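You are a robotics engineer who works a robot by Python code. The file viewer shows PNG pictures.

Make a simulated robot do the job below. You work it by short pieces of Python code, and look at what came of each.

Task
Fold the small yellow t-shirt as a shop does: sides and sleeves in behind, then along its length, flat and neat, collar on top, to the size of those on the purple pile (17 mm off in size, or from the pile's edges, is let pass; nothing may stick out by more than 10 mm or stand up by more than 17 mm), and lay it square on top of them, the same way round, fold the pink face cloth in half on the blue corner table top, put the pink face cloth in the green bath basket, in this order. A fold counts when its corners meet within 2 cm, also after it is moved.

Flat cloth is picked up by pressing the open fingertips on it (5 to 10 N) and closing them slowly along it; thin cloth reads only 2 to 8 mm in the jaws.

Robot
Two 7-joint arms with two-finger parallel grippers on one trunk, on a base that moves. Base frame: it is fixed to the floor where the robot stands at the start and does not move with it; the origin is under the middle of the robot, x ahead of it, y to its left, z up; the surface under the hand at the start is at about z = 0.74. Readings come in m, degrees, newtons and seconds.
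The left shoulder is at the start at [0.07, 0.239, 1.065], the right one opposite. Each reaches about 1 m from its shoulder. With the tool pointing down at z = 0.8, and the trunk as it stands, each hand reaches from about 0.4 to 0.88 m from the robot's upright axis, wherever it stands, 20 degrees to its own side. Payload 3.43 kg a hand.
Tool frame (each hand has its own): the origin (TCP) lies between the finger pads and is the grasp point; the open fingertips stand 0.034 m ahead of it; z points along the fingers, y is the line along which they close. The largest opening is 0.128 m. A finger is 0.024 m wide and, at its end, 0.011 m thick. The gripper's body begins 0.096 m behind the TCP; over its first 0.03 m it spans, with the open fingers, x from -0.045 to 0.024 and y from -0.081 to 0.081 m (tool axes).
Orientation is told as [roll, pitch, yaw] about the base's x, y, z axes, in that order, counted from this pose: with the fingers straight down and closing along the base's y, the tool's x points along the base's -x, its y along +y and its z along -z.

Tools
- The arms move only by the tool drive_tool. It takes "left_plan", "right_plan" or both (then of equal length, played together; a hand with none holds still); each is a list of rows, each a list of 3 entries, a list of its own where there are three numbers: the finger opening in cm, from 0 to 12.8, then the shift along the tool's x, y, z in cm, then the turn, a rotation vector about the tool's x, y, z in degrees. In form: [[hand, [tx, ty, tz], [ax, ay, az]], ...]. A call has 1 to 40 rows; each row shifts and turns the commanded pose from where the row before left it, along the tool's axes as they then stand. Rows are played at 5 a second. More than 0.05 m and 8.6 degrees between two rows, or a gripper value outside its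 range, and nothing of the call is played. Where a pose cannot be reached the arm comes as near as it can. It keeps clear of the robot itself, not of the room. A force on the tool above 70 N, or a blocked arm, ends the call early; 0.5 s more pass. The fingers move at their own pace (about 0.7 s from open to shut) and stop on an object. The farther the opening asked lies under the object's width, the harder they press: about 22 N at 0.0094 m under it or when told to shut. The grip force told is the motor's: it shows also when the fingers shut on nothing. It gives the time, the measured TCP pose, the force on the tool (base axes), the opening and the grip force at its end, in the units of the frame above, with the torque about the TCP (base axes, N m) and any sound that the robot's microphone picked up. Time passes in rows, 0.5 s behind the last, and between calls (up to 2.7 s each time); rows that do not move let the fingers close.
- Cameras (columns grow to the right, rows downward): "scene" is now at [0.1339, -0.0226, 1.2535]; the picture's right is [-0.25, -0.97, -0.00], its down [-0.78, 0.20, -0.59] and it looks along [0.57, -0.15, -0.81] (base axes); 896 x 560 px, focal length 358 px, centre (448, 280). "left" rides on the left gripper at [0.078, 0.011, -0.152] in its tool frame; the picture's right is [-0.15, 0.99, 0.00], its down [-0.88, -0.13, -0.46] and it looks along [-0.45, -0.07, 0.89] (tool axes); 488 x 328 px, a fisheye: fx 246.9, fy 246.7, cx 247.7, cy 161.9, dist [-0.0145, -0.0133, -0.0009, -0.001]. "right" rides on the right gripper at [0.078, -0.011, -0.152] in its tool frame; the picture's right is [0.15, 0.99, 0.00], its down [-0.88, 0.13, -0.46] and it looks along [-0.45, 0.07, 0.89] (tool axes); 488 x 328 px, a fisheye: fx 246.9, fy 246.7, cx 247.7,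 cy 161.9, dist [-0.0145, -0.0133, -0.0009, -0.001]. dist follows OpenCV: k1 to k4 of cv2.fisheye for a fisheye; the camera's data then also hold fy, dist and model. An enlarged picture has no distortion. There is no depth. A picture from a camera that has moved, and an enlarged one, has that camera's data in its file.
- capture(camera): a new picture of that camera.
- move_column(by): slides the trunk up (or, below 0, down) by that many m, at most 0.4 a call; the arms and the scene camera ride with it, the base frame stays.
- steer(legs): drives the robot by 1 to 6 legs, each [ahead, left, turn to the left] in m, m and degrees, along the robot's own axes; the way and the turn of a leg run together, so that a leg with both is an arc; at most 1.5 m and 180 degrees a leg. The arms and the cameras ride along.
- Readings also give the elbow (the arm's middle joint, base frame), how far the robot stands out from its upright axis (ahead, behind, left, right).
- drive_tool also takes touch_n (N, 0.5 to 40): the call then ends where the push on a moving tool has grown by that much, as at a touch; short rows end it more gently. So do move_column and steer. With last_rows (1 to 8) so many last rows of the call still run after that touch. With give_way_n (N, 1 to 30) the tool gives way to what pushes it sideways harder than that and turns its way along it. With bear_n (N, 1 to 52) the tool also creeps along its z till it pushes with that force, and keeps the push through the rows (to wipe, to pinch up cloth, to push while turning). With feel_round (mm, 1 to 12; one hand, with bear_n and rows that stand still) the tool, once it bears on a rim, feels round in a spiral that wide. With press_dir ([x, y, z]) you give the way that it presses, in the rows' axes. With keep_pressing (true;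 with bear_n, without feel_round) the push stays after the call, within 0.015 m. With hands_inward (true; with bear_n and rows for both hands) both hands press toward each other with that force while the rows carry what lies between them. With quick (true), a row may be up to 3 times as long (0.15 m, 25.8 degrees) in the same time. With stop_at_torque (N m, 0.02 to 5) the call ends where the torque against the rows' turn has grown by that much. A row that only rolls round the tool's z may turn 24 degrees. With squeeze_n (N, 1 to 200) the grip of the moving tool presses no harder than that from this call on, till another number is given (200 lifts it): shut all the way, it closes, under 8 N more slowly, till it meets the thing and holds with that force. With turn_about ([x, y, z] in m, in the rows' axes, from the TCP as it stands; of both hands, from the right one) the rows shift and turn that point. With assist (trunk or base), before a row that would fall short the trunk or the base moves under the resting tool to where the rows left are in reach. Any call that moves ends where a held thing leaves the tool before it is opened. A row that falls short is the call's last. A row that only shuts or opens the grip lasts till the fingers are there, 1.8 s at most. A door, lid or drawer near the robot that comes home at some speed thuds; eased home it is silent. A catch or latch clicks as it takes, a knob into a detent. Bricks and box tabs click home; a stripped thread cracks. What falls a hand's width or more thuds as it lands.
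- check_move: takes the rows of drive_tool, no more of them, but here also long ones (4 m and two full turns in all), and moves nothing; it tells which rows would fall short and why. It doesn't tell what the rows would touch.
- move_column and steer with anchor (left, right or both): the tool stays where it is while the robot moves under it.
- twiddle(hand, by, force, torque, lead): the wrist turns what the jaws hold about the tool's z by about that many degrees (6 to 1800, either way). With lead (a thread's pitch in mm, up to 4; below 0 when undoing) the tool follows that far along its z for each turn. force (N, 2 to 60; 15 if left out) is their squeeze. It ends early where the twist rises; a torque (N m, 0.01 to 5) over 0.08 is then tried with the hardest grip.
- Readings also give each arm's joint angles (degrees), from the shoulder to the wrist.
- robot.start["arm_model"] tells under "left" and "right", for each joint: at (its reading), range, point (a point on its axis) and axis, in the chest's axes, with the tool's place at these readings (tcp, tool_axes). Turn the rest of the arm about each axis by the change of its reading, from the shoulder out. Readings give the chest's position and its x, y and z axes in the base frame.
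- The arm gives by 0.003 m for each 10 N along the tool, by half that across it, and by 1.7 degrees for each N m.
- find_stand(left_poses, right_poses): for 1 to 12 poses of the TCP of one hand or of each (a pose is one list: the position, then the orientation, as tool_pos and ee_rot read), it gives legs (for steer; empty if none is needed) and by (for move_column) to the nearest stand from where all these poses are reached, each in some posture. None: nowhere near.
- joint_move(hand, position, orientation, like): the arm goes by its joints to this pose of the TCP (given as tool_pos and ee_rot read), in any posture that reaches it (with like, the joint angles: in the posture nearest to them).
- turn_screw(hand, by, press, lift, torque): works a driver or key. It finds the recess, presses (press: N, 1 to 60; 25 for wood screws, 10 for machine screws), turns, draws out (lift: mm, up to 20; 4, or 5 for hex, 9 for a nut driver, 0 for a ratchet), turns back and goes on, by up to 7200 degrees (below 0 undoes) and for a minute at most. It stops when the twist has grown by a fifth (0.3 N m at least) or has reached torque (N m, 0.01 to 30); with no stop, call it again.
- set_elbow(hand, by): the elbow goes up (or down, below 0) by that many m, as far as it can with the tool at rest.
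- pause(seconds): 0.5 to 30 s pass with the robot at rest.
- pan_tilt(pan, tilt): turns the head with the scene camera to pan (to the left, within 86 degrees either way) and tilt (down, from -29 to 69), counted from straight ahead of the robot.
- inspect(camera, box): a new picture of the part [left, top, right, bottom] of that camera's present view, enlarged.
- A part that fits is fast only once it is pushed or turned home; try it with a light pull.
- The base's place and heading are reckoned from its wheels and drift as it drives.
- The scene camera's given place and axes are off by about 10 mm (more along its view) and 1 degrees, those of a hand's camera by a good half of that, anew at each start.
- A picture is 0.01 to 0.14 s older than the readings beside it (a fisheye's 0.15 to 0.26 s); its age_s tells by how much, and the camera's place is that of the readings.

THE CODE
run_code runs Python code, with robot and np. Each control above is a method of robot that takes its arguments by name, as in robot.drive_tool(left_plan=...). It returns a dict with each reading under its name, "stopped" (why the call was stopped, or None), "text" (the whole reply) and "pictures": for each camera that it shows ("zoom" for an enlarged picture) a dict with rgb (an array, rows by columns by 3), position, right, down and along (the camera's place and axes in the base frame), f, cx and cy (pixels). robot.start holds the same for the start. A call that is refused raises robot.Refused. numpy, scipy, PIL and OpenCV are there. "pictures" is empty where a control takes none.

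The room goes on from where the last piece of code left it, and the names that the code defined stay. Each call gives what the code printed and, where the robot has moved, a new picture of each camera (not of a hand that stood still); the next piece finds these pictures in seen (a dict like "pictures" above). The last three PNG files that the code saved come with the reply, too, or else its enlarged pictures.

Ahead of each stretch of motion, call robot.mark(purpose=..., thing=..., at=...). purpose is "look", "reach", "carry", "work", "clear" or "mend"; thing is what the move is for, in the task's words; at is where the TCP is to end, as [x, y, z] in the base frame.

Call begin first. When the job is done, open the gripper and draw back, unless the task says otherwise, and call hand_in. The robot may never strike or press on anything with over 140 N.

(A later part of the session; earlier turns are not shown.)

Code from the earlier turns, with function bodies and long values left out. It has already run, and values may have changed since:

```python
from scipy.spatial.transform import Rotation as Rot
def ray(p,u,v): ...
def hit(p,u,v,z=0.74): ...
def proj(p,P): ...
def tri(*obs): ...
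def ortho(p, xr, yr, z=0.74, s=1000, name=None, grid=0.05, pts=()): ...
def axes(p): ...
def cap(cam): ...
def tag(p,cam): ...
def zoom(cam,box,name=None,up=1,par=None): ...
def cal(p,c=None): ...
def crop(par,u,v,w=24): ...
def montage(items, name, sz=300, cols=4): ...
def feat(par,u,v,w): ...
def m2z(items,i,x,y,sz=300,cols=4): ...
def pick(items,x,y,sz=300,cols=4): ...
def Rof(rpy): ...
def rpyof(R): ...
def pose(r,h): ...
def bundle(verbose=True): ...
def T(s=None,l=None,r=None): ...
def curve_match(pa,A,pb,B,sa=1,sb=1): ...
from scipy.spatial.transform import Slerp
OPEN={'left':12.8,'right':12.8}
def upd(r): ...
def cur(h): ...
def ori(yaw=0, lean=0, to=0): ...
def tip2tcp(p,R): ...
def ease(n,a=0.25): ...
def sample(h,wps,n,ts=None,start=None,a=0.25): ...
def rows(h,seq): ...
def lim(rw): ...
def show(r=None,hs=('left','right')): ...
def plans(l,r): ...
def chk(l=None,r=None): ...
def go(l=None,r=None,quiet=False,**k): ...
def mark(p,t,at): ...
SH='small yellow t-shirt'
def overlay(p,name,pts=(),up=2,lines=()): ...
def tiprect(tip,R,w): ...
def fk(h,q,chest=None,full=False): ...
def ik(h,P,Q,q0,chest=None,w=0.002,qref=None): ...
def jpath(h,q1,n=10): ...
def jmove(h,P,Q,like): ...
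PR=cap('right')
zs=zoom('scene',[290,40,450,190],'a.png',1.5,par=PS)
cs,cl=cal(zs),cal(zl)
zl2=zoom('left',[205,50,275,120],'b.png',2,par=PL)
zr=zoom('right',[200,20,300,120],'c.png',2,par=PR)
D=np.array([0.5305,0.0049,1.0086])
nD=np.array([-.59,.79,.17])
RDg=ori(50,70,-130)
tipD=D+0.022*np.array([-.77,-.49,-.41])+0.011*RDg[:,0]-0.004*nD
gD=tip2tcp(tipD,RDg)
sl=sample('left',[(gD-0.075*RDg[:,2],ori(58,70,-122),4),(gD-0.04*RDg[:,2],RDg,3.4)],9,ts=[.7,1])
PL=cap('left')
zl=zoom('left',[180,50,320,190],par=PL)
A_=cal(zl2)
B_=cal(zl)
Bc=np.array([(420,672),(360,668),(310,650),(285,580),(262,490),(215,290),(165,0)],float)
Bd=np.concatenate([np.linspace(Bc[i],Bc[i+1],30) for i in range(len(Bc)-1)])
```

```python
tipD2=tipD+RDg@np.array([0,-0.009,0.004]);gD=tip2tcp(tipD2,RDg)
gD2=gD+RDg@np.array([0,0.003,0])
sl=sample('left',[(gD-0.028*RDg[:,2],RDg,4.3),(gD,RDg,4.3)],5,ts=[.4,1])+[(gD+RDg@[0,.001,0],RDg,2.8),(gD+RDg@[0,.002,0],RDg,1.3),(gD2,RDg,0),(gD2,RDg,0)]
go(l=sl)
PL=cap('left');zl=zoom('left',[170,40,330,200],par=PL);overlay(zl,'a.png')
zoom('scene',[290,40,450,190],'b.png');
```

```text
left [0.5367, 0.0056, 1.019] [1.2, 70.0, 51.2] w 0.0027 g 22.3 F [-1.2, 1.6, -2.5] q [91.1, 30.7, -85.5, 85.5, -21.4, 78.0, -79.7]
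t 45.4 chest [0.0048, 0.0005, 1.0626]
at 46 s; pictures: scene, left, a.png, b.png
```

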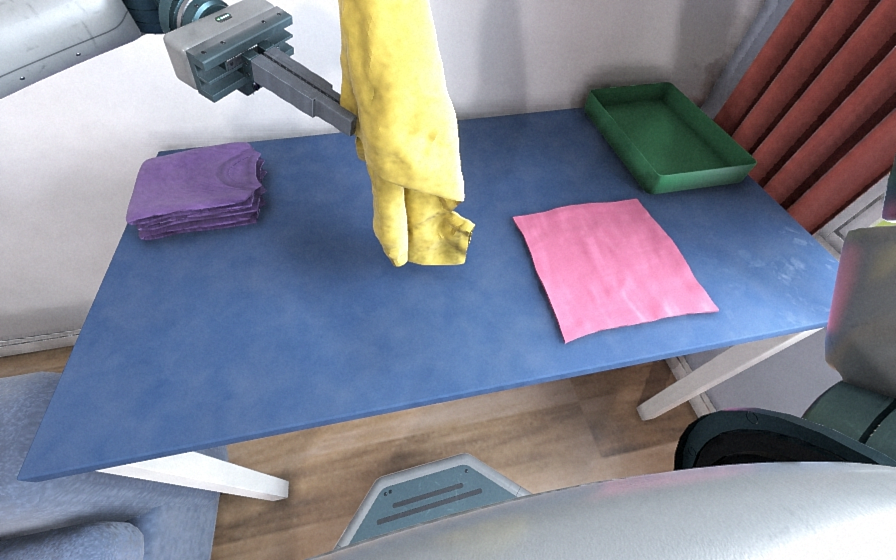

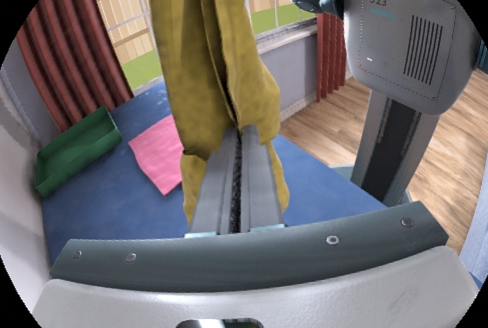

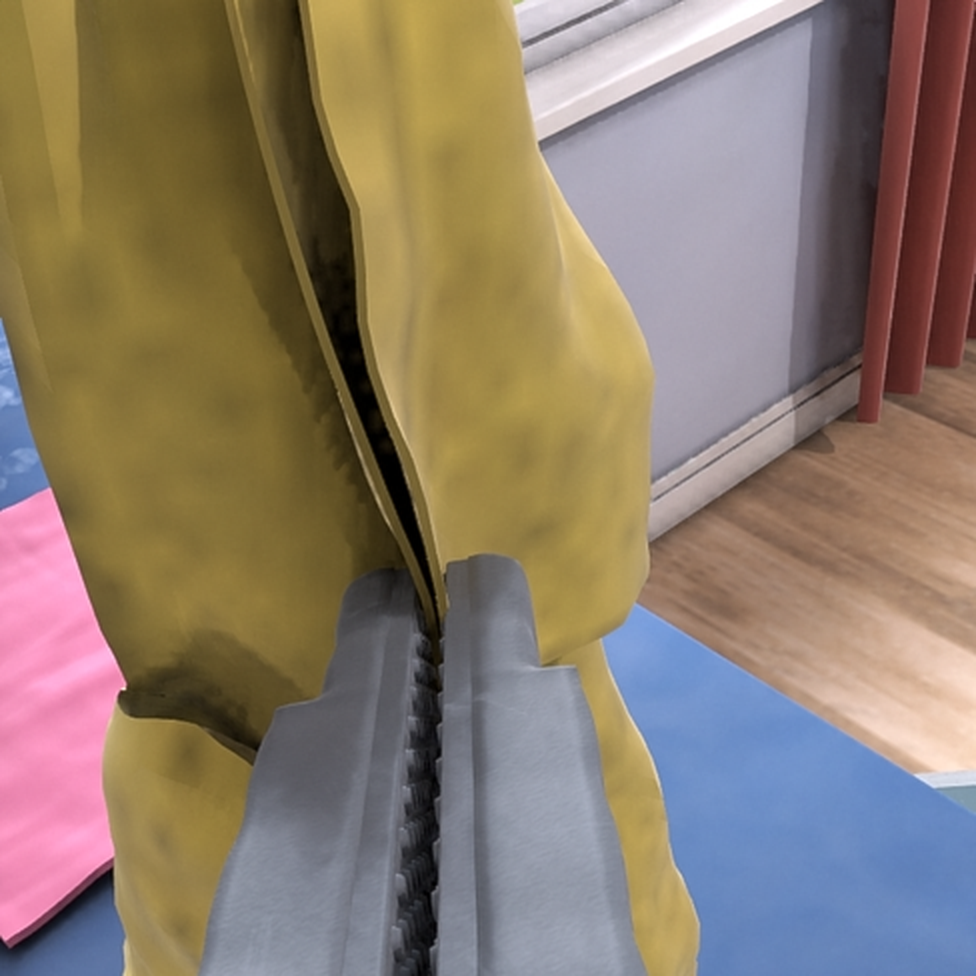

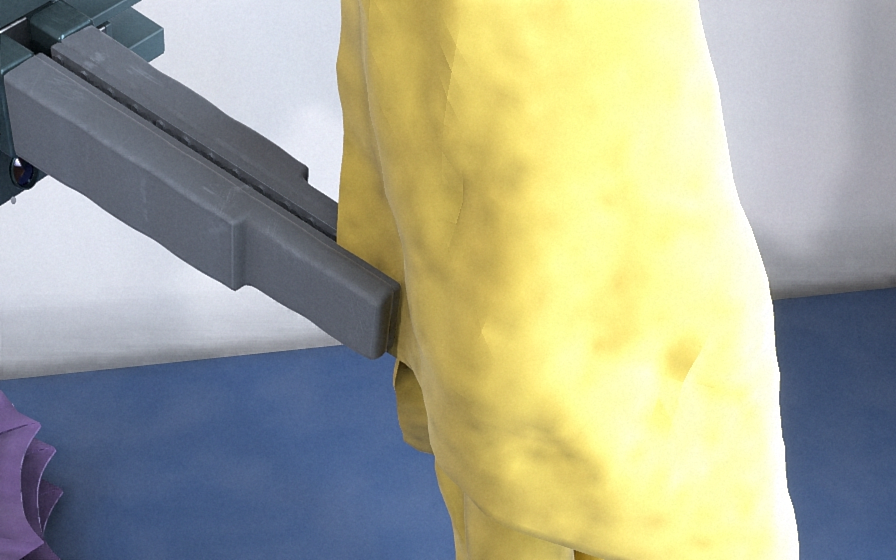

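```python
def tip(h): p,R=cur(h);return p+0.034*R[:,2]
def slerp(Ra,Rb,t): return Slerp([0,1],Rot.from_matrix([Ra,Rb]))(float(np.clip(t,0,1))).as_matrix()
tR0,tL0=tip('right'),tip('left');v=tL0-tR0;print(tR0,tL0,np.linalg.norm(v))
RR0=cur('right')[1];RR1=ori(0,45,90)
tR1=np.array([0.675,0.15,1.20]);N=30
sl=[];sr=[]
for s in ease(N,0.2):
    tR=tR0+(tR1-tR0)*s
    el=np.radians(-84*(1-s)**1.15);az=np.radians(108+(180-108)*s**1.2) ;dist=np.linalg.norm(v)+(0.228-np.linalg.norm(v))*s-0.012*np.sin(np.pi*s)
    tL=tR+dist*np.array([np.cos(el)*np.cos(az),np.cos(el)*np.sin(az),np.sin(el)])
    yaw=51+129*s;RL=ori(yaw,70-50*s,yaw+180);RR=slerp(RR0,RR1,s)
    sl.append((tip2tcp(tL,RL),RL,0));sr.append((tip2tcp(tR,RR),RR,0))
for i in range(0,N,4): print(sl[i][0],sr[i][0])
chk(l=sl,r=sr)
```

```text
[ 0.5195 -0.041   1.2354] [ 0.5161 -0.0188  1.0074] 0.22912894628788483
[0.5318 0.0119 1.0198] [ 0.5209 -0.0398  1.2691]
[0.5243 0.0669 1.0306] [ 0.5377 -0.023   1.2653]
[0.5017 0.1339 1.0565] [0.5631 0.0028 1.2592]
[0.472  0.176  1.0901] [0.588  0.0285 1.2525]
[0.4438 0.1932 1.1284] [0.6122 0.0544 1.2453]
[0.4256 0.1888 1.1688] [0.6359 0.0805 1.2377]
[0.4241 0.169  1.2086] [0.659  0.1069 1.2298]
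[0.4341 0.1516 1.2307] [0.6737 0.1244 1.2245]
{'left_plan': (np.float64(2.02), np.float64(5.39)), 'right_plan': (np.float64(0.92), np.float64(2.57))}
every row is in reach
at 46 s; pictures: scene
```

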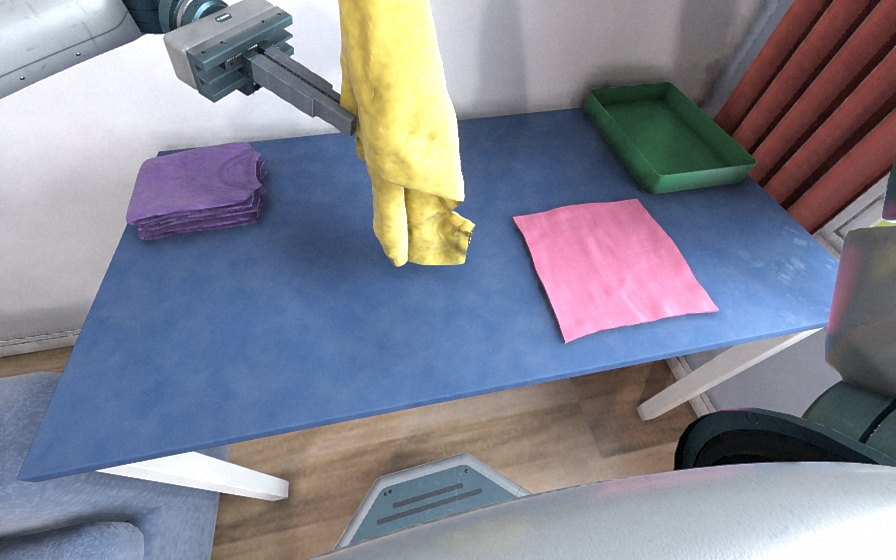

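```python
mark('work',SH,sl[-1][0])
go(l=sl,r=sr)
PS=cap('scene');PL=cap('left');PR=cap('right')
zs=zoom('scene',[20,0,420,310],'a.png',1.4,par=PS)
```

```text
left [0.4344, 0.1504, 1.2316] [-0.1, 20.0, 179.9] w 0.0027 g 22.2 F [0.5, -0.3, 0.2] q [152.9, 35.7, -101.3, 112.0, -53.0, 91.3, 73.1]
right [0.6751, 0.1261, 1.2238] [44.6, -0.1, 0.1] w 0.0027 g 21.8 F [2.9, 1.5, 0.1] q [117.0, 7.3, -85.5, 53.9, -45.0, 75.6, -127.3]
t 52.1 chest [0.0041, 0.0007, 1.0642]
at 52 s; pictures: scene, right, left, a.png
```

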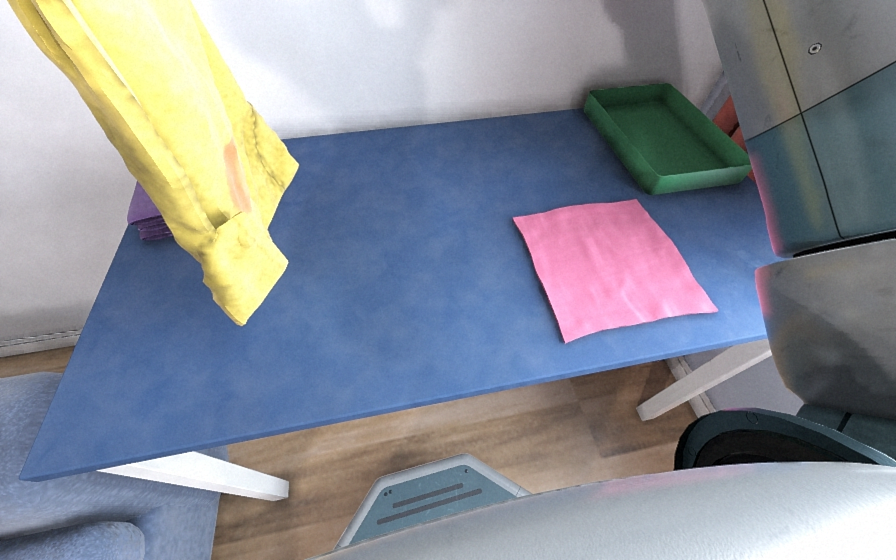

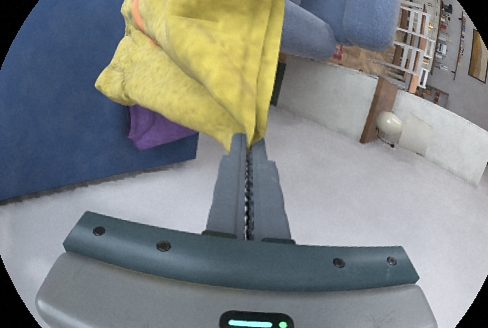

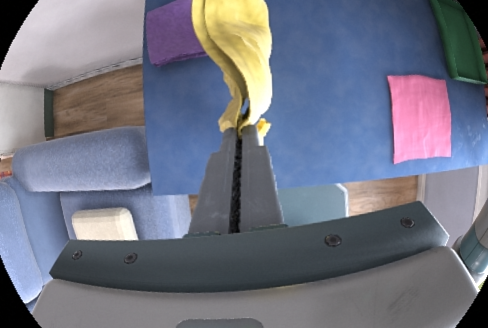

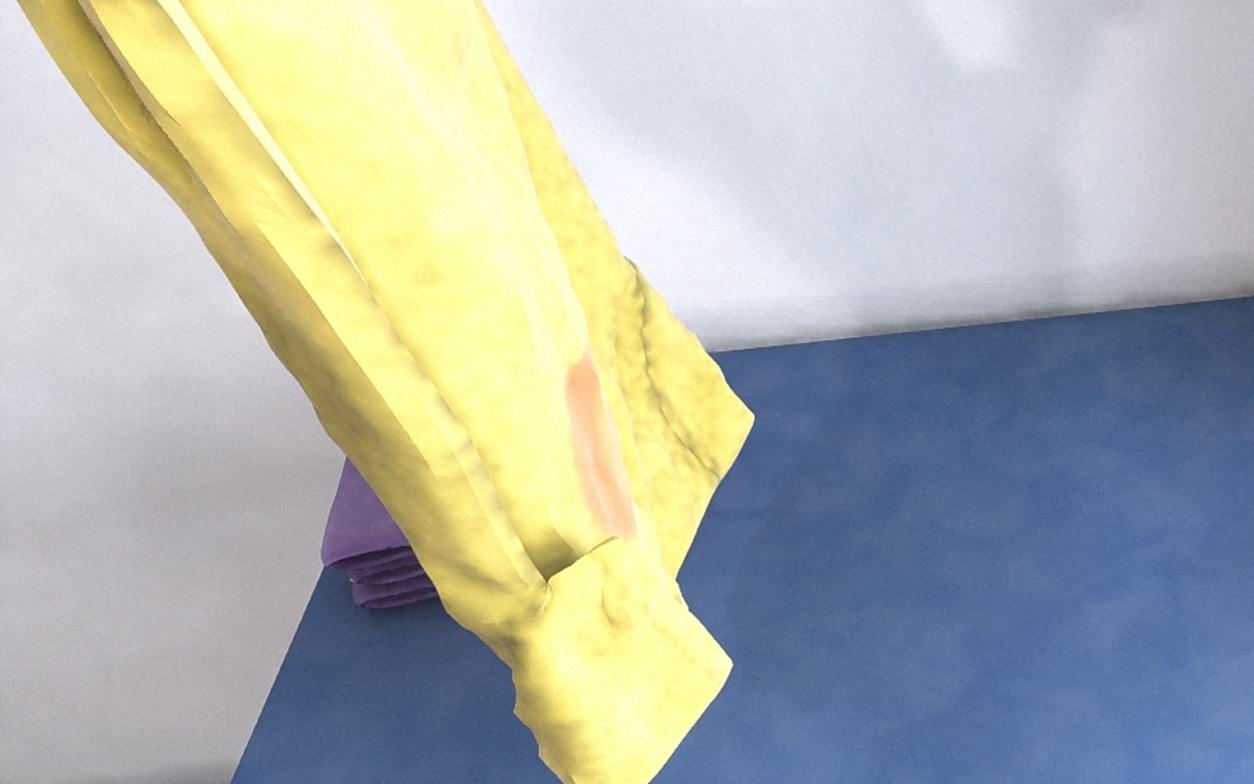

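```python
zl=zoom('left',[165,0,325,160],'b.png',2,par=PL)
zr=zoom('right',[80,0,300,190],'c.png',2,par=PR)
```

```text
at 53 s; pictures: b.png, c.png
```

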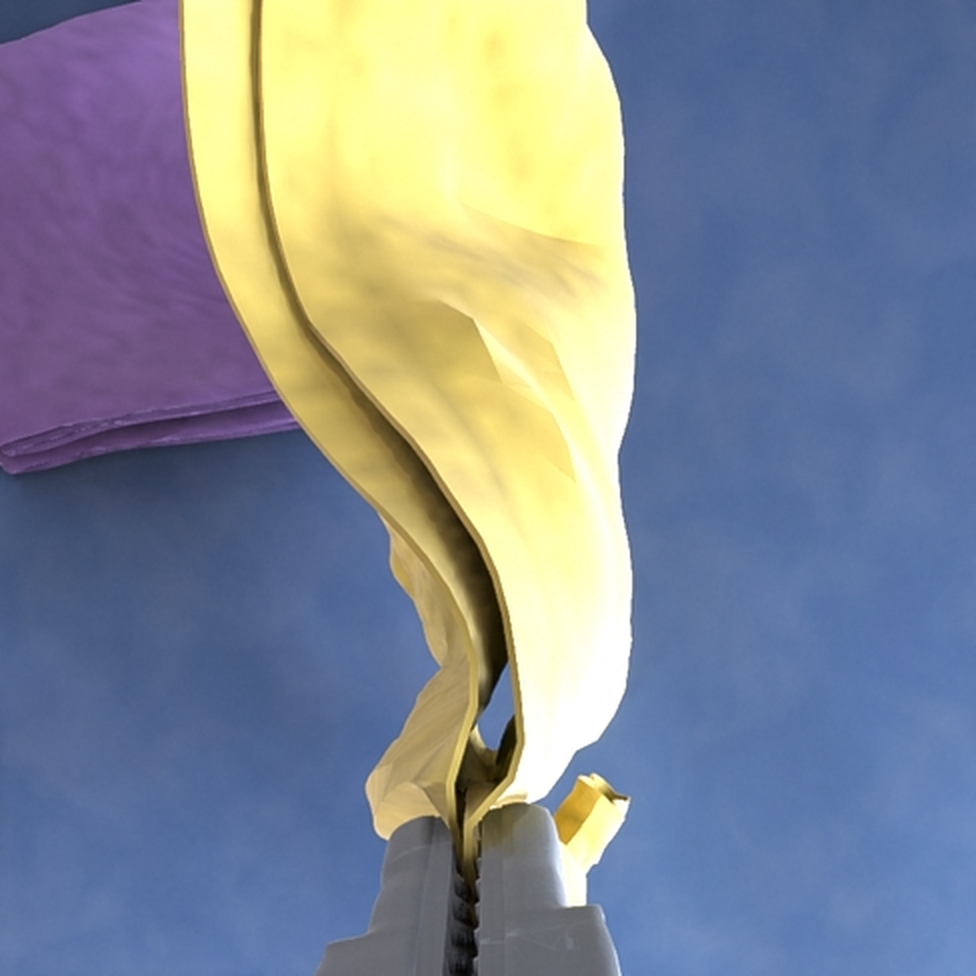

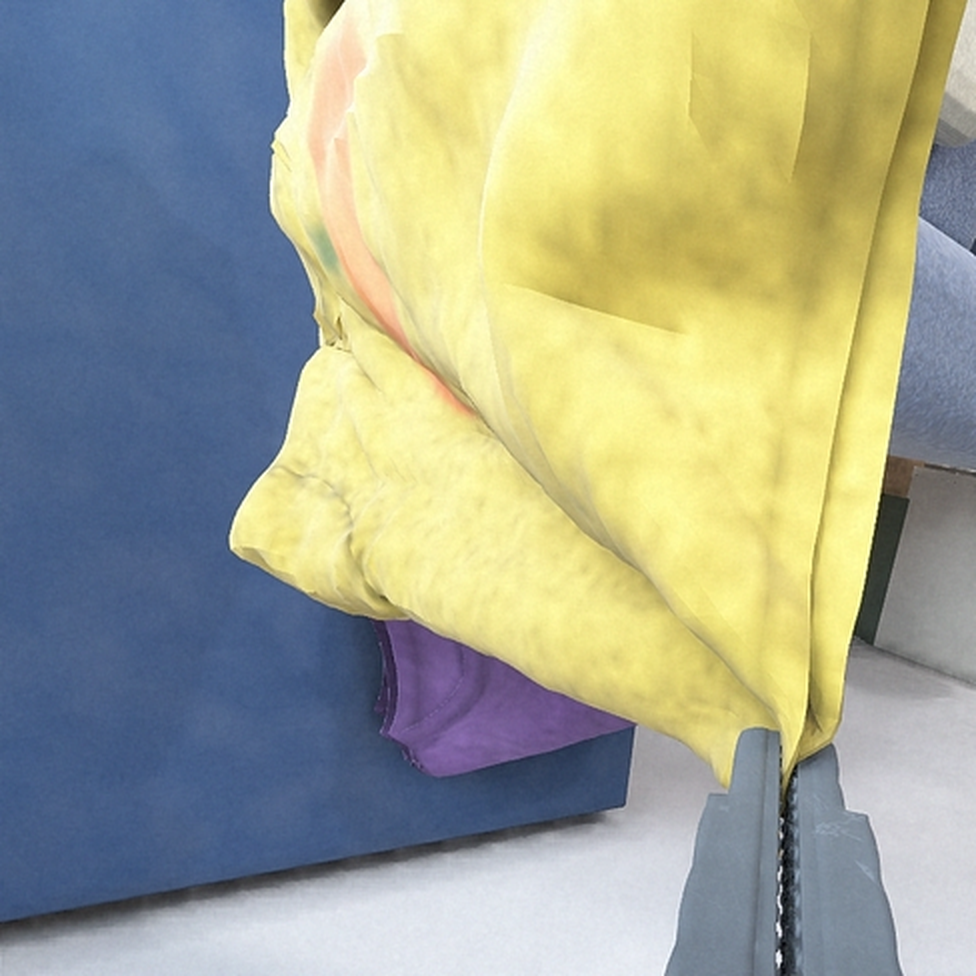

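```python
cs,cl,cr=cal(zs),cal(zl),cal(zr)
print('far sleeve',tri((cs,753/1.4,417/1.4),(cr,232/2,545/2)))
print('near sleeve a',tri((cs,733/1.4,663/1.4),(cl,628/2,800/2)))
print('near sleeve b',tri((cs,617/1.4,537/1.4),(cl,590/2,775/2)))
print('near sleeve low',tri((cal(PS),243,325),(cl,590/2,775/2)))
for x in(0.5,0.55,0.6):
    pass
for u,v in[(340,345),(275,150),(315,300)]:
    o,d=ray(cr,u/2,v/2)
    for y in (0.13,0.15): print(u,v,o+d*(y-o[1])/d[1])
print(tip('left'),tip('right'))
```

```text
far sleeve (array([0.6851, 0.0956, 0.8515]), [0.0012, 0.0012])
near sleeve a (array([0.4627, 0.1055, 0.8642]), [0.0004, 0.0004])
near sleeve b (array([0.4715, 0.1241, 0.951 ]), [0.0008, 0.0008])
near sleeve low (array([0.4503, 0.1535, 0.805 ]), [0.0443, 0.0443])
340 345 [0.5881 0.13   0.9368]
340 345 [0.5874 0.15   0.8728]
275 150 [0.5206 0.13   0.8807]
275 150 [0.5088 0.15   0.8074]
315 300 [0.5728 0.13   0.9111]
315 300 [0.5696 0.15   0.8429]
[0.446  0.1504 1.1997] [0.6751 0.15   1.1996]
at 53 s; pictures: none, as the robot has not moved
```

```python
def ori2(yaw,lx,ly):
    # fingers leaned toward +x by lx, then toward +y by ly
    return Rot.from_euler('x',ly,degrees=True).as_matrix()@Rot.from_euler('y',-lx,degrees=True).as_matrix()@ori(yaw)
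def tsample(h,wps,n,ts=None,start=None,a=0.25):
    # like sample, but waypoints are fingertip points
    p,R=start[:2] if start else cur(h);g=start[2] if start else OPEN[h]
    s=sample(h,wps,n,ts,(p+0.034*R[:,2],R,g),a);return [(tip2tcp(q,Q),Q,g) for q,Q,g in s]
RL=ori2(180,-3,-8);RR=ori2(0,22,30);print(RL[:,2],RR[:,2])
sl=tsample('left',[([0.437,0.16,1.20],RL,0)],7);sr=tsample('right',[([0.685,0.16,1.20],RR,0)],7)
chk(l=sl,r=sr)
```

```text
[-0.0523 -0.139  -0.9889] [ 0.3746  0.4636 -0.803 ]
{'left_plan': (np.float64(0.27), np.float64(4.25)), 'right_plan': (np.float64(0.33), np.float64(4.59))}
every row is in reach
at 53 s; pictures: scene
```

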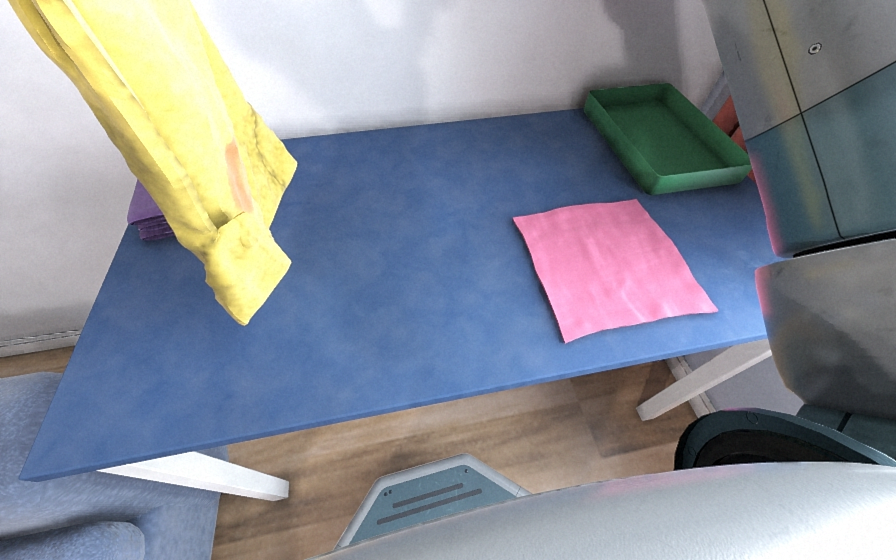

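```python
RL=ori2(180,-3,0);RR=ori2(0,22,30)
sl=tsample('left',[([0.434,0.16,1.20],RL,0)],7);sr=tsample('right',[([0.688,0.16,1.20],RR,0)],7)
mark('work',SH,sl[-1][0])
go(l=sl,r=sr)
PS=cap('scene');PL=cap('left');PR=cap('right')
zs=zoom('scene',[20,20,420,340],'a.png',1.4,par=PS)
zl=zoom('left',[165,0,325,160],'b.png',2,par=PL)
zr=zoom('right',[80,0,300,190],'c.png',2,par=PR)
```

```text
left [0.436, 0.1609, 1.2348] [0.3, -2.6, 179.7] w 0.0027 g 21.9 F [0.0, -0.1, -0.8] q [146.5, 32.7, -103.3, 97.7, -38.6, 103.2, 65.1]
right [0.6751, 0.1444, 1.2268] [32.0, -18.6, -11.5] w 0.0027 g 22.8 F [2.7, 0.4, 0.4] q [128.8, 4.8, -98.0, 65.9, -59.9, 65.7, -110.9]
t 54.9 chest [0.004, 0.0012, 1.0652]
at 56 s; pictures: scene, right, left, a.png, b.png, c.png
```

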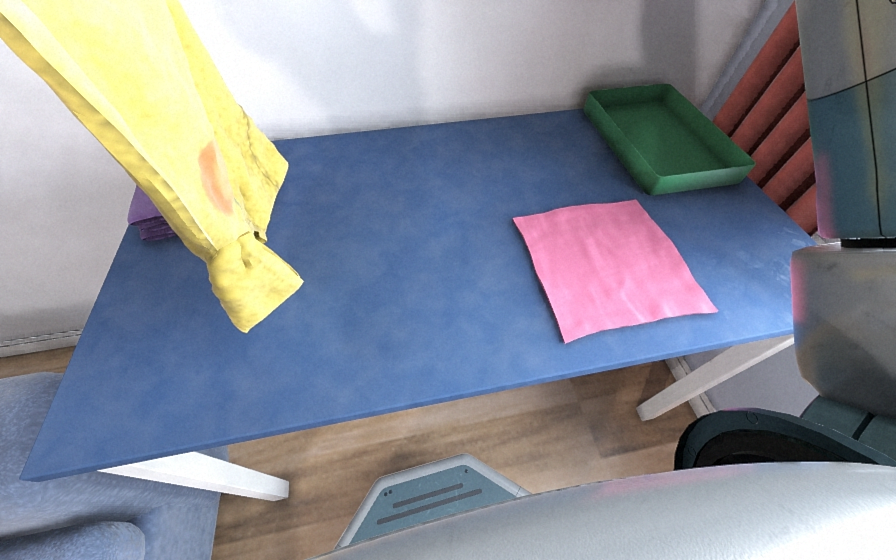

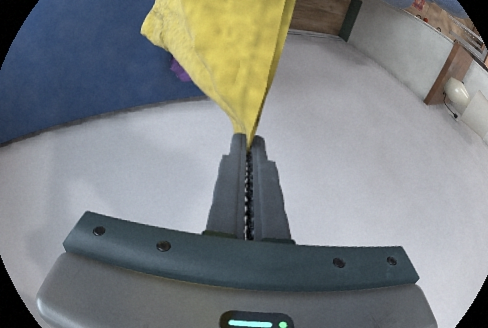

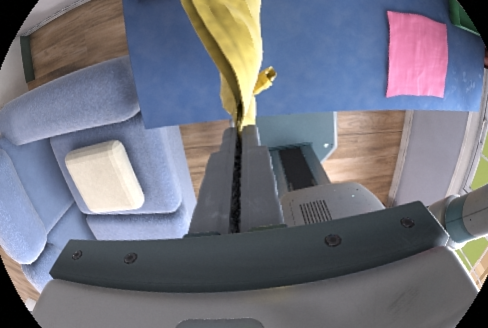

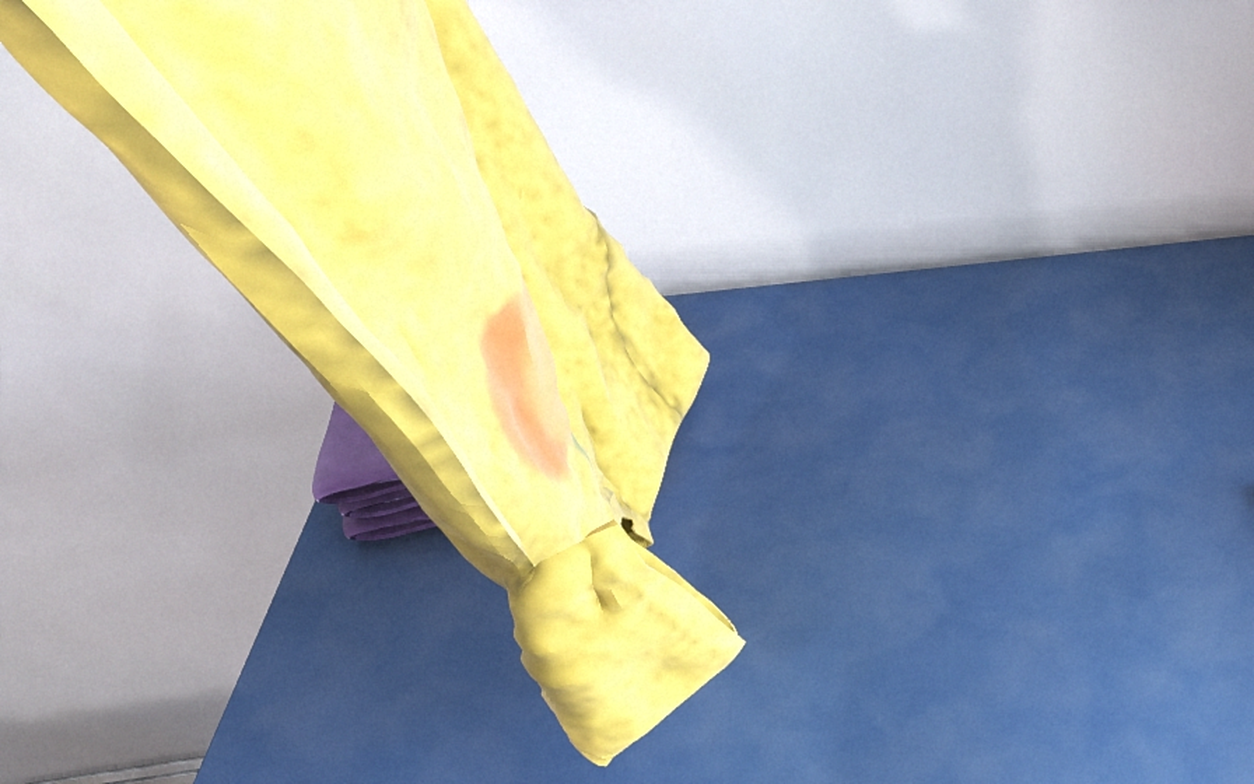

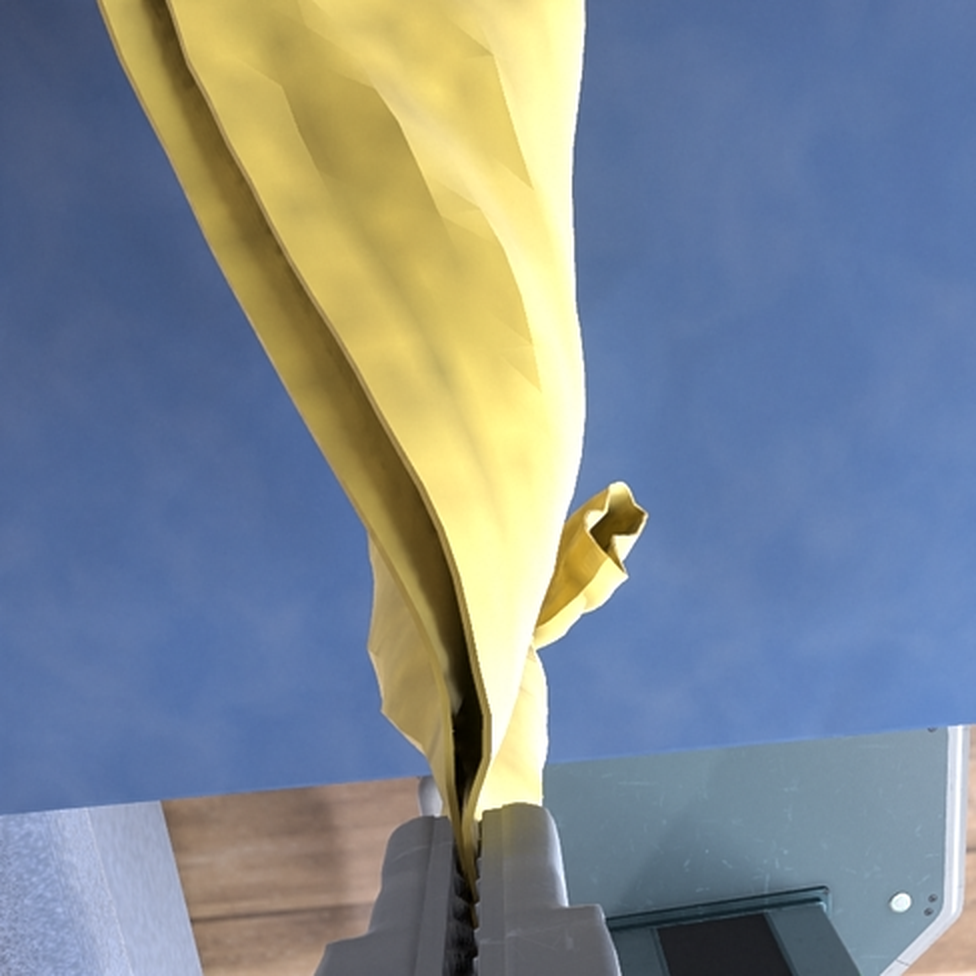

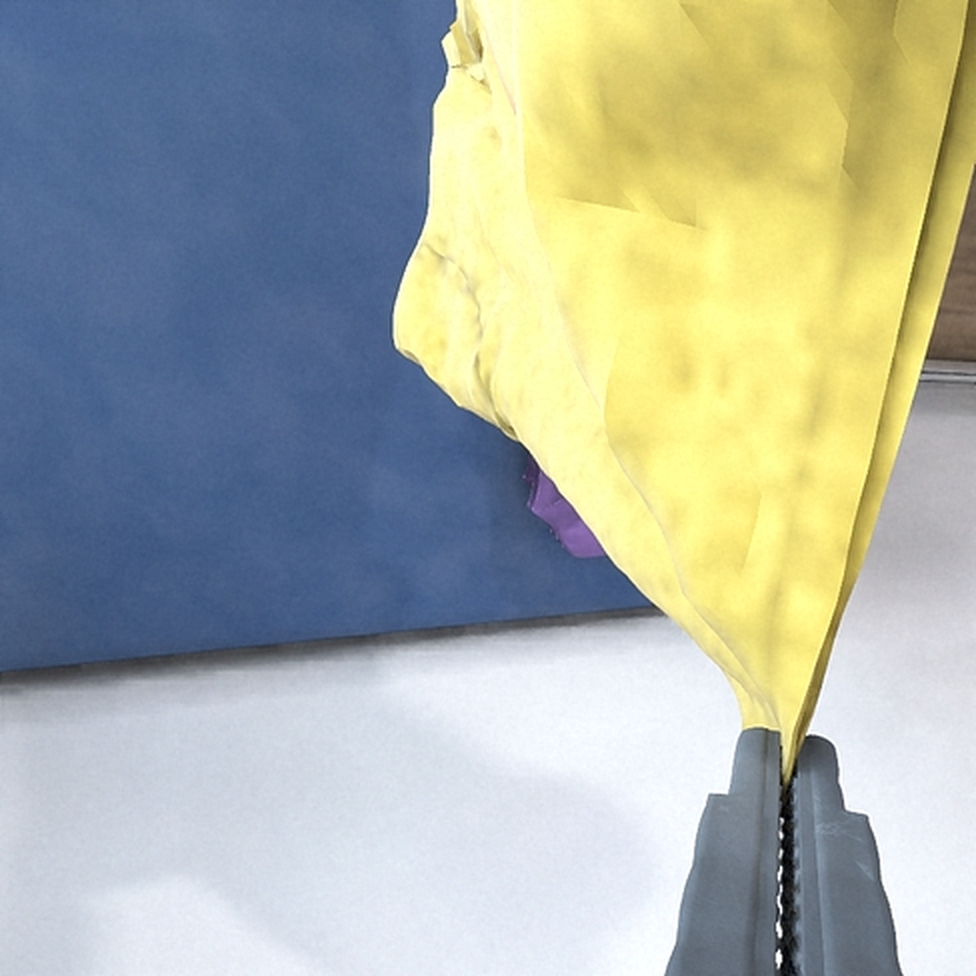

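```python
cs,cl,cr=cal(zs),cal(zl),cal(zr)
print('far sleeve',tri((cs,709/1.4,355/1.4),(cr,397/2,348/2)))
print('far armpit',tri((cs,592/1.4,212/1.4),(cr,510/2,437/2)))
print('near sleeve top-seam end',tri((cs,745/1.4,642/1.4),(cl,645/2,512/2)),tri((cs,745/1.4,642/1.4),(cl,620/2,483/2)))
print('near sleeve underarm end',tri((cs,617/1.4,520/1.4),(cl,625/2,573/2)))
print('near armpit',tri((cs,535/1.4,565/1.4),(cl,537/2,645/2)))
print('collar',tri((cs,652/1.4,545/1.4),(cr,443/2,38/2)),tri((cs,652/1.4,545/1.4),(cr,450/2,67/2)))
for n,(u,v) in dict(shoulder=(603,766),arm=(510,590)).items():
    o,d=ray(cs,u/1.4,v/1.4)
    for y in (0.13,0.15,0.17): print(n,o+d*(y-o[1])/d[1])
zs2=zoom('scene',[180,190,330,345],'a.png',1.4,par=PS)
zl2=zoom('left',[235,55,290,110],'b.png',2,par=PL)
```

```text
far sleeve (array([0.7025, 0.1124, 0.8424]), [0.0014, 0.0014])
far armpit (array([0.7039, 0.1436, 0.9501]), [0.0016, 0.0016])
near sleeve top-seam end (array([0.4326, 0.0909, 0.8563]), [0.0004, 0.0004]) (array([0.4439, 0.0969, 0.8411]), [0.0022, 0.0022])
near sleeve underarm end (array([0.4304, 0.1111, 0.9589]), [0.0004, 0.0004])
near armpit (array([0.4119, 0.143 , 0.9595]), [0.0007, 0.0007])
collar (array([0.5889, 0.1702, 0.7826]), [0.0002, 0.0002]) (array([0.5998, 0.174 , 0.7718]), [0.0008, 0.0008])
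shoulder [0.3366 0.13   0.9175]
shoulder [0.3639 0.15   0.8747]
shoulder [0.3912 0.17   0.8319]
arm [0.3683 0.13   0.9932]
arm [0.3998 0.15   0.9606]
arm [0.4313 0.17   0.9279]
at 57 s; pictures: a.png, b.png
```

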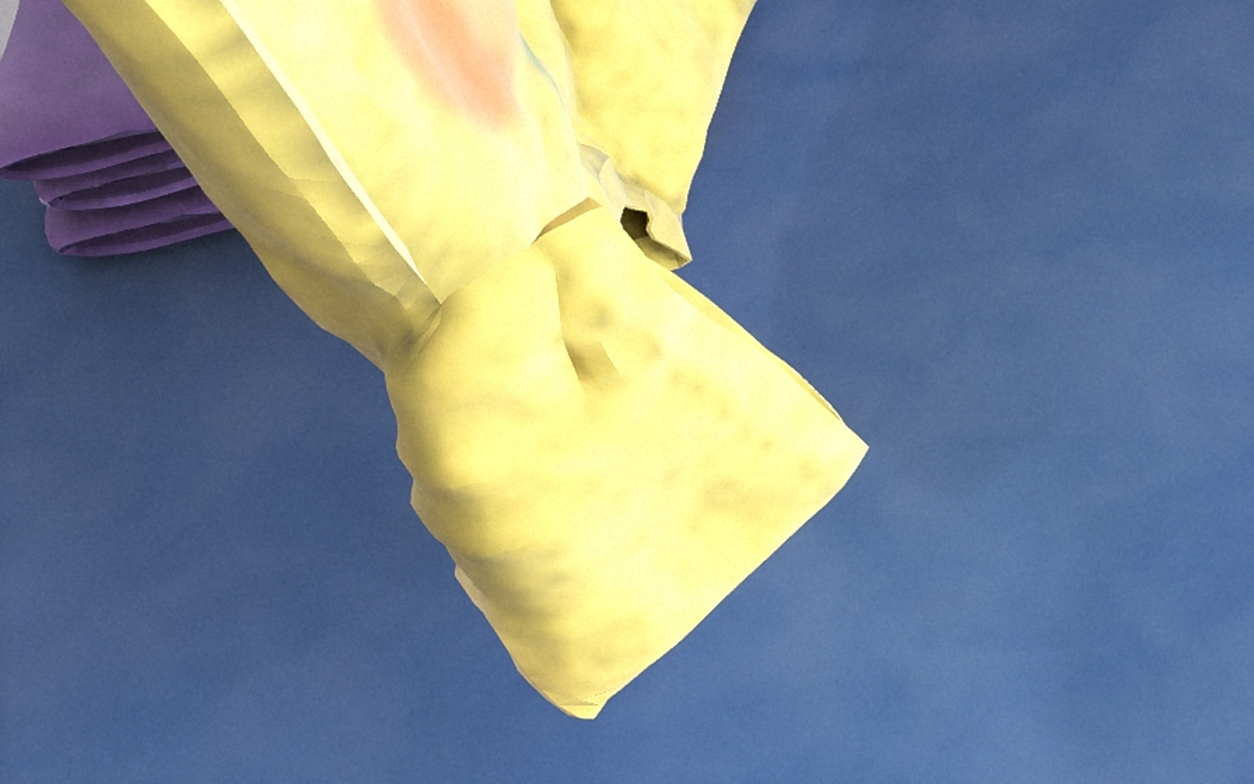

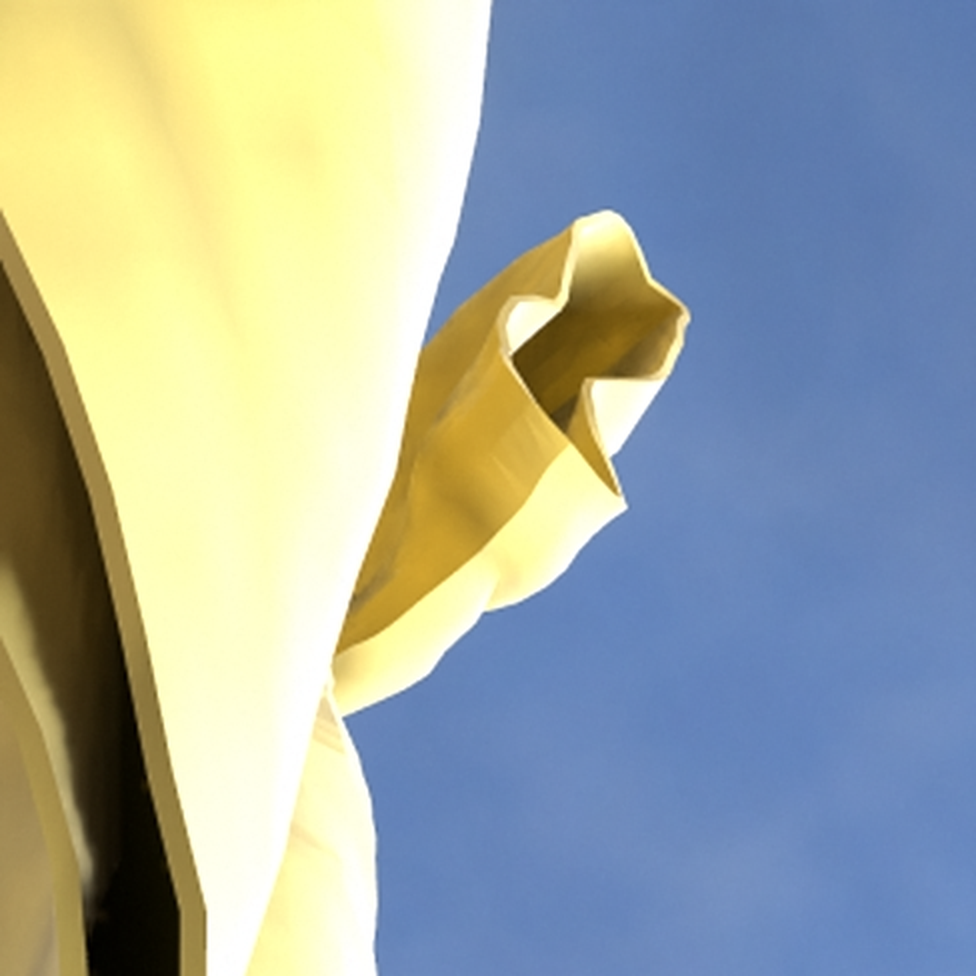

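```python
def yawed(R,a): return Rot.from_euler('z',a,degrees=True).as_matrix()@R
RL=yawed(ori2(180,-3,-5),-28);RR=yawed(ori2(0,22,15),30)
sl=tsample('left',[([0.432,0.17,1.185],RL,0)],8);sr=tsample('right',[([0.690,0.17,1.185],RR,0)],8)
o=chk(l=sl,r=sr)
if 'every row' in o['text']:
    mark('work',SH,sl[-1][0])
    go(l=sl,r=sr)
    PS=cap('scene');PL=cap('left');PR=cap('right')
    zs=zoom('scene',[20,40,420,360],'a.png',1.4,par=PS)
    zl=zoom('left',[150,0,340,160],'b.png',2,par=PL)
```

```text
{'left_plan': (np.float64(0.3), np.float64(4.29)), 'right_plan': (np.float64(0.29), np.float64(5.13))}
every row is in reach
left [0.4346, 0.1709, 1.2186] [4.7, -3.4, 152.2] w 0.0027 g 22.0 F [-0.1, 0.0, -0.6] q [139.3, 36.1, -95.2, 99.7, -40.2, 105.5, 42.1]
right [0.6829, 0.1562, 1.2156] [16.3, -21.4, 23.9] w 0.0027 g 22.0 F [2.0, 0.6, 0.7] q [123.8, -4.1, -91.8, 45.9, -58.3, 83.2, -152.2]
t 59.0 chest [0.0043, 0.0011, 1.0652]
at 60 s; pictures: scene, right, left, a.png, b.png
```

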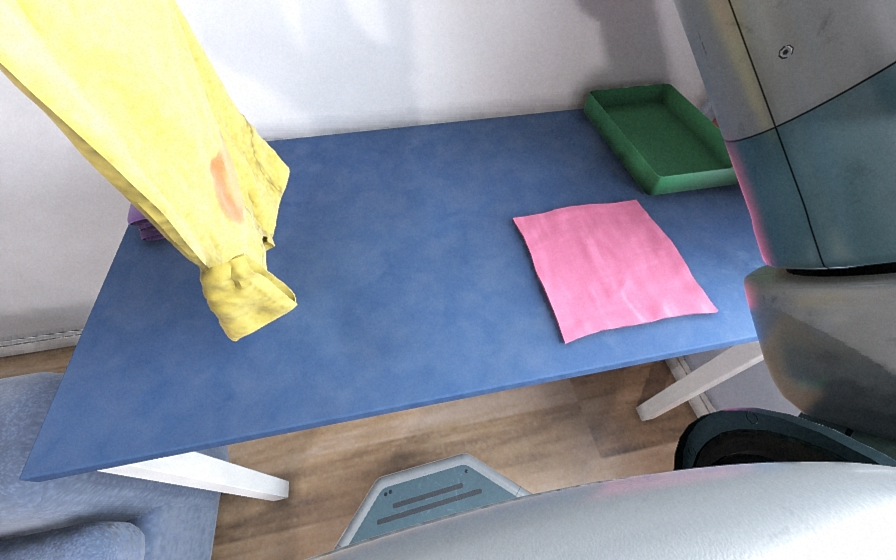

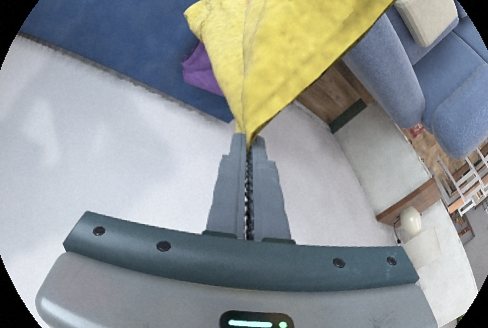

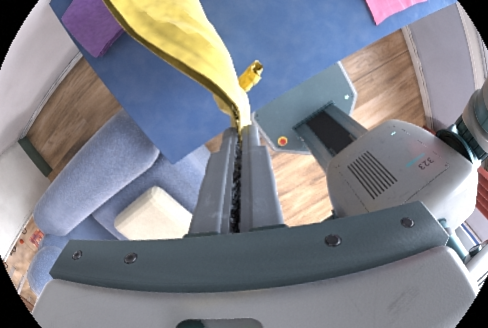

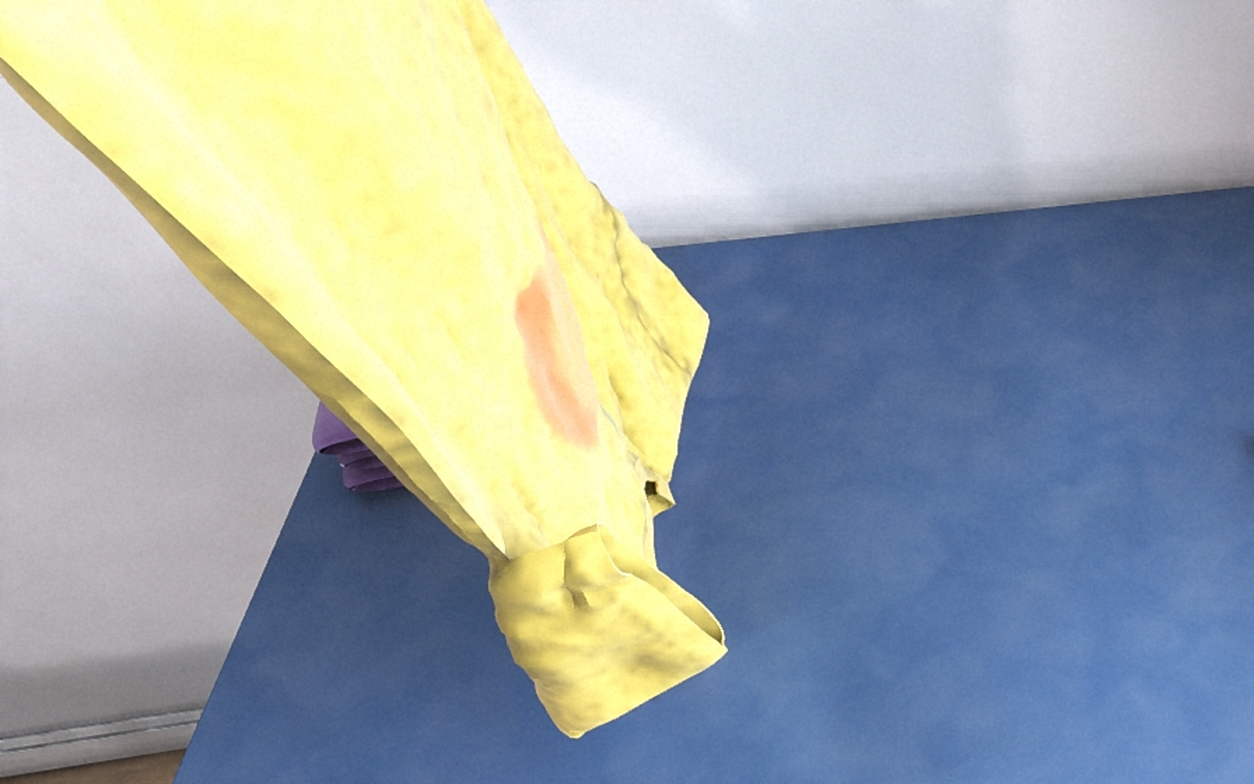

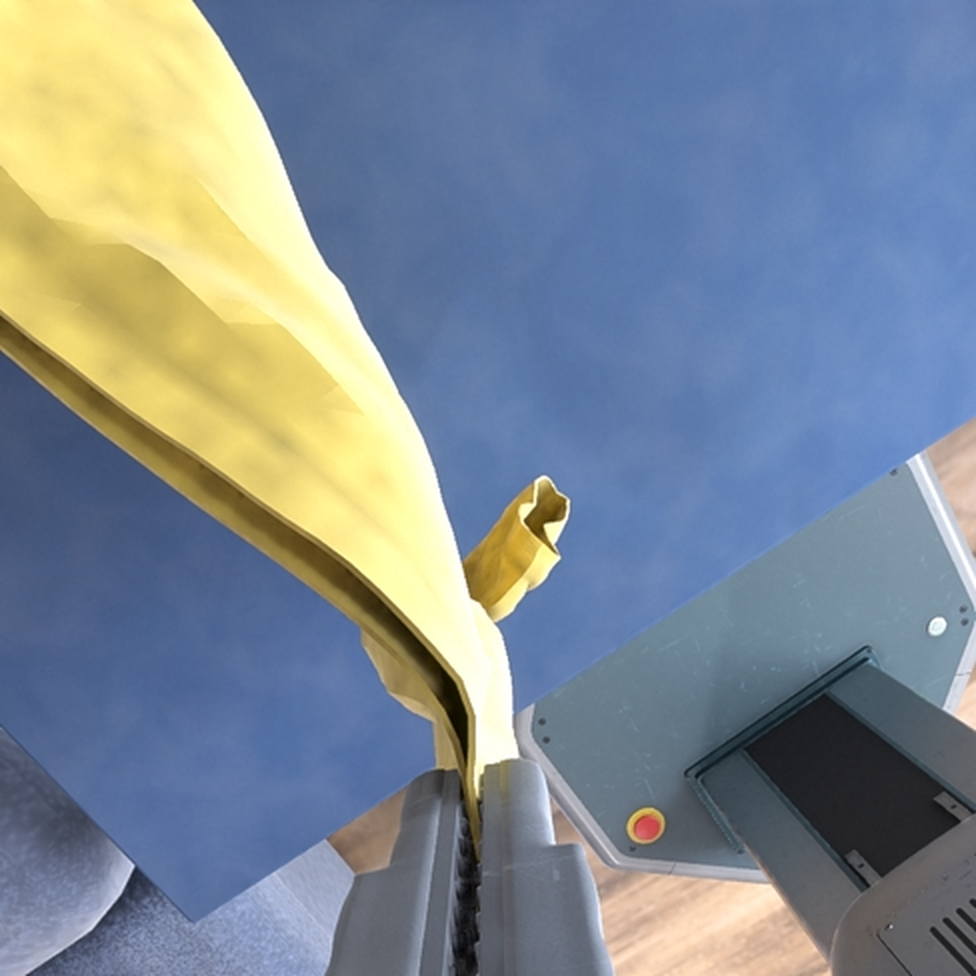

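```python
RL=ori2(180,-3,5);RR=ori2(0,22,32)
sl=tsample('left',[([0.405,0.18,1.145],None,0),([0.405,0.15,1.095],None,0),([0.465,0.115,1.075],RL,0)],16,ts=[.3,.6,1])
sr=tsample('right',[([0.660,0.18,1.18],None,0),([0.656,0.15,1.15],None,0),([0.716,0.115,1.13],RR,0)],16,ts=[.3,.6,1])
# turn evenly over the whole stretch
def reorient(h,seq,R1,t0=0,t1=1,R0=None):
    R0=cur(h)[1] if R0 is None else R0;out=[];e=ease(len(seq))
    for (p,R,g),s in zip(seq,e):
        Q=slerp(R0,R1,(s-t0)/(t1-t0));out.append((tip2tcp(p+0.034*R[:,2],Q),Q,g))
    return out
sl=reorient('left',sl,RL);sr=reorient('right',sr,RR)
o=chk(l=sl,r=sr)
if 'every row' in o['text']:
    mark('work',SH,sl[-1][0])
    go(l=sl,r=sr)
    PS=cap('scene');PL=cap('left');PR=cap('right')
    zs=zoom('scene',[100,100,460,380],'a.png',1.4,par=PS)
```

```text
{'left_plan': (np.float64(1.76), np.float64(2.22)), 'right_plan': (np.float64(1.55), np.float64(2.61))}
every row is in reach
left [0.4674, 0.1116, 1.1088] [-4.7, -3.0, -180.0] w 0.0027 g 22.4 F [-0.2, 0.4, -0.7] q [137.3, 26.8, -107.1, 106.8, -47.2, 90.9, 71.7]
right [0.7037, 0.0979, 1.1569] [33.6, -18.7, -12.0] w 0.0027 g 22.2 F [2.0, 0.2, 0.4] q [124.1, 12.1, -101.6, 75.5, -63.7, 57.5, -110.6]
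t 63.7 chest [0.0045, 0.0005, 1.0651]
at 64 s; pictures: scene, right, left, a.png
```

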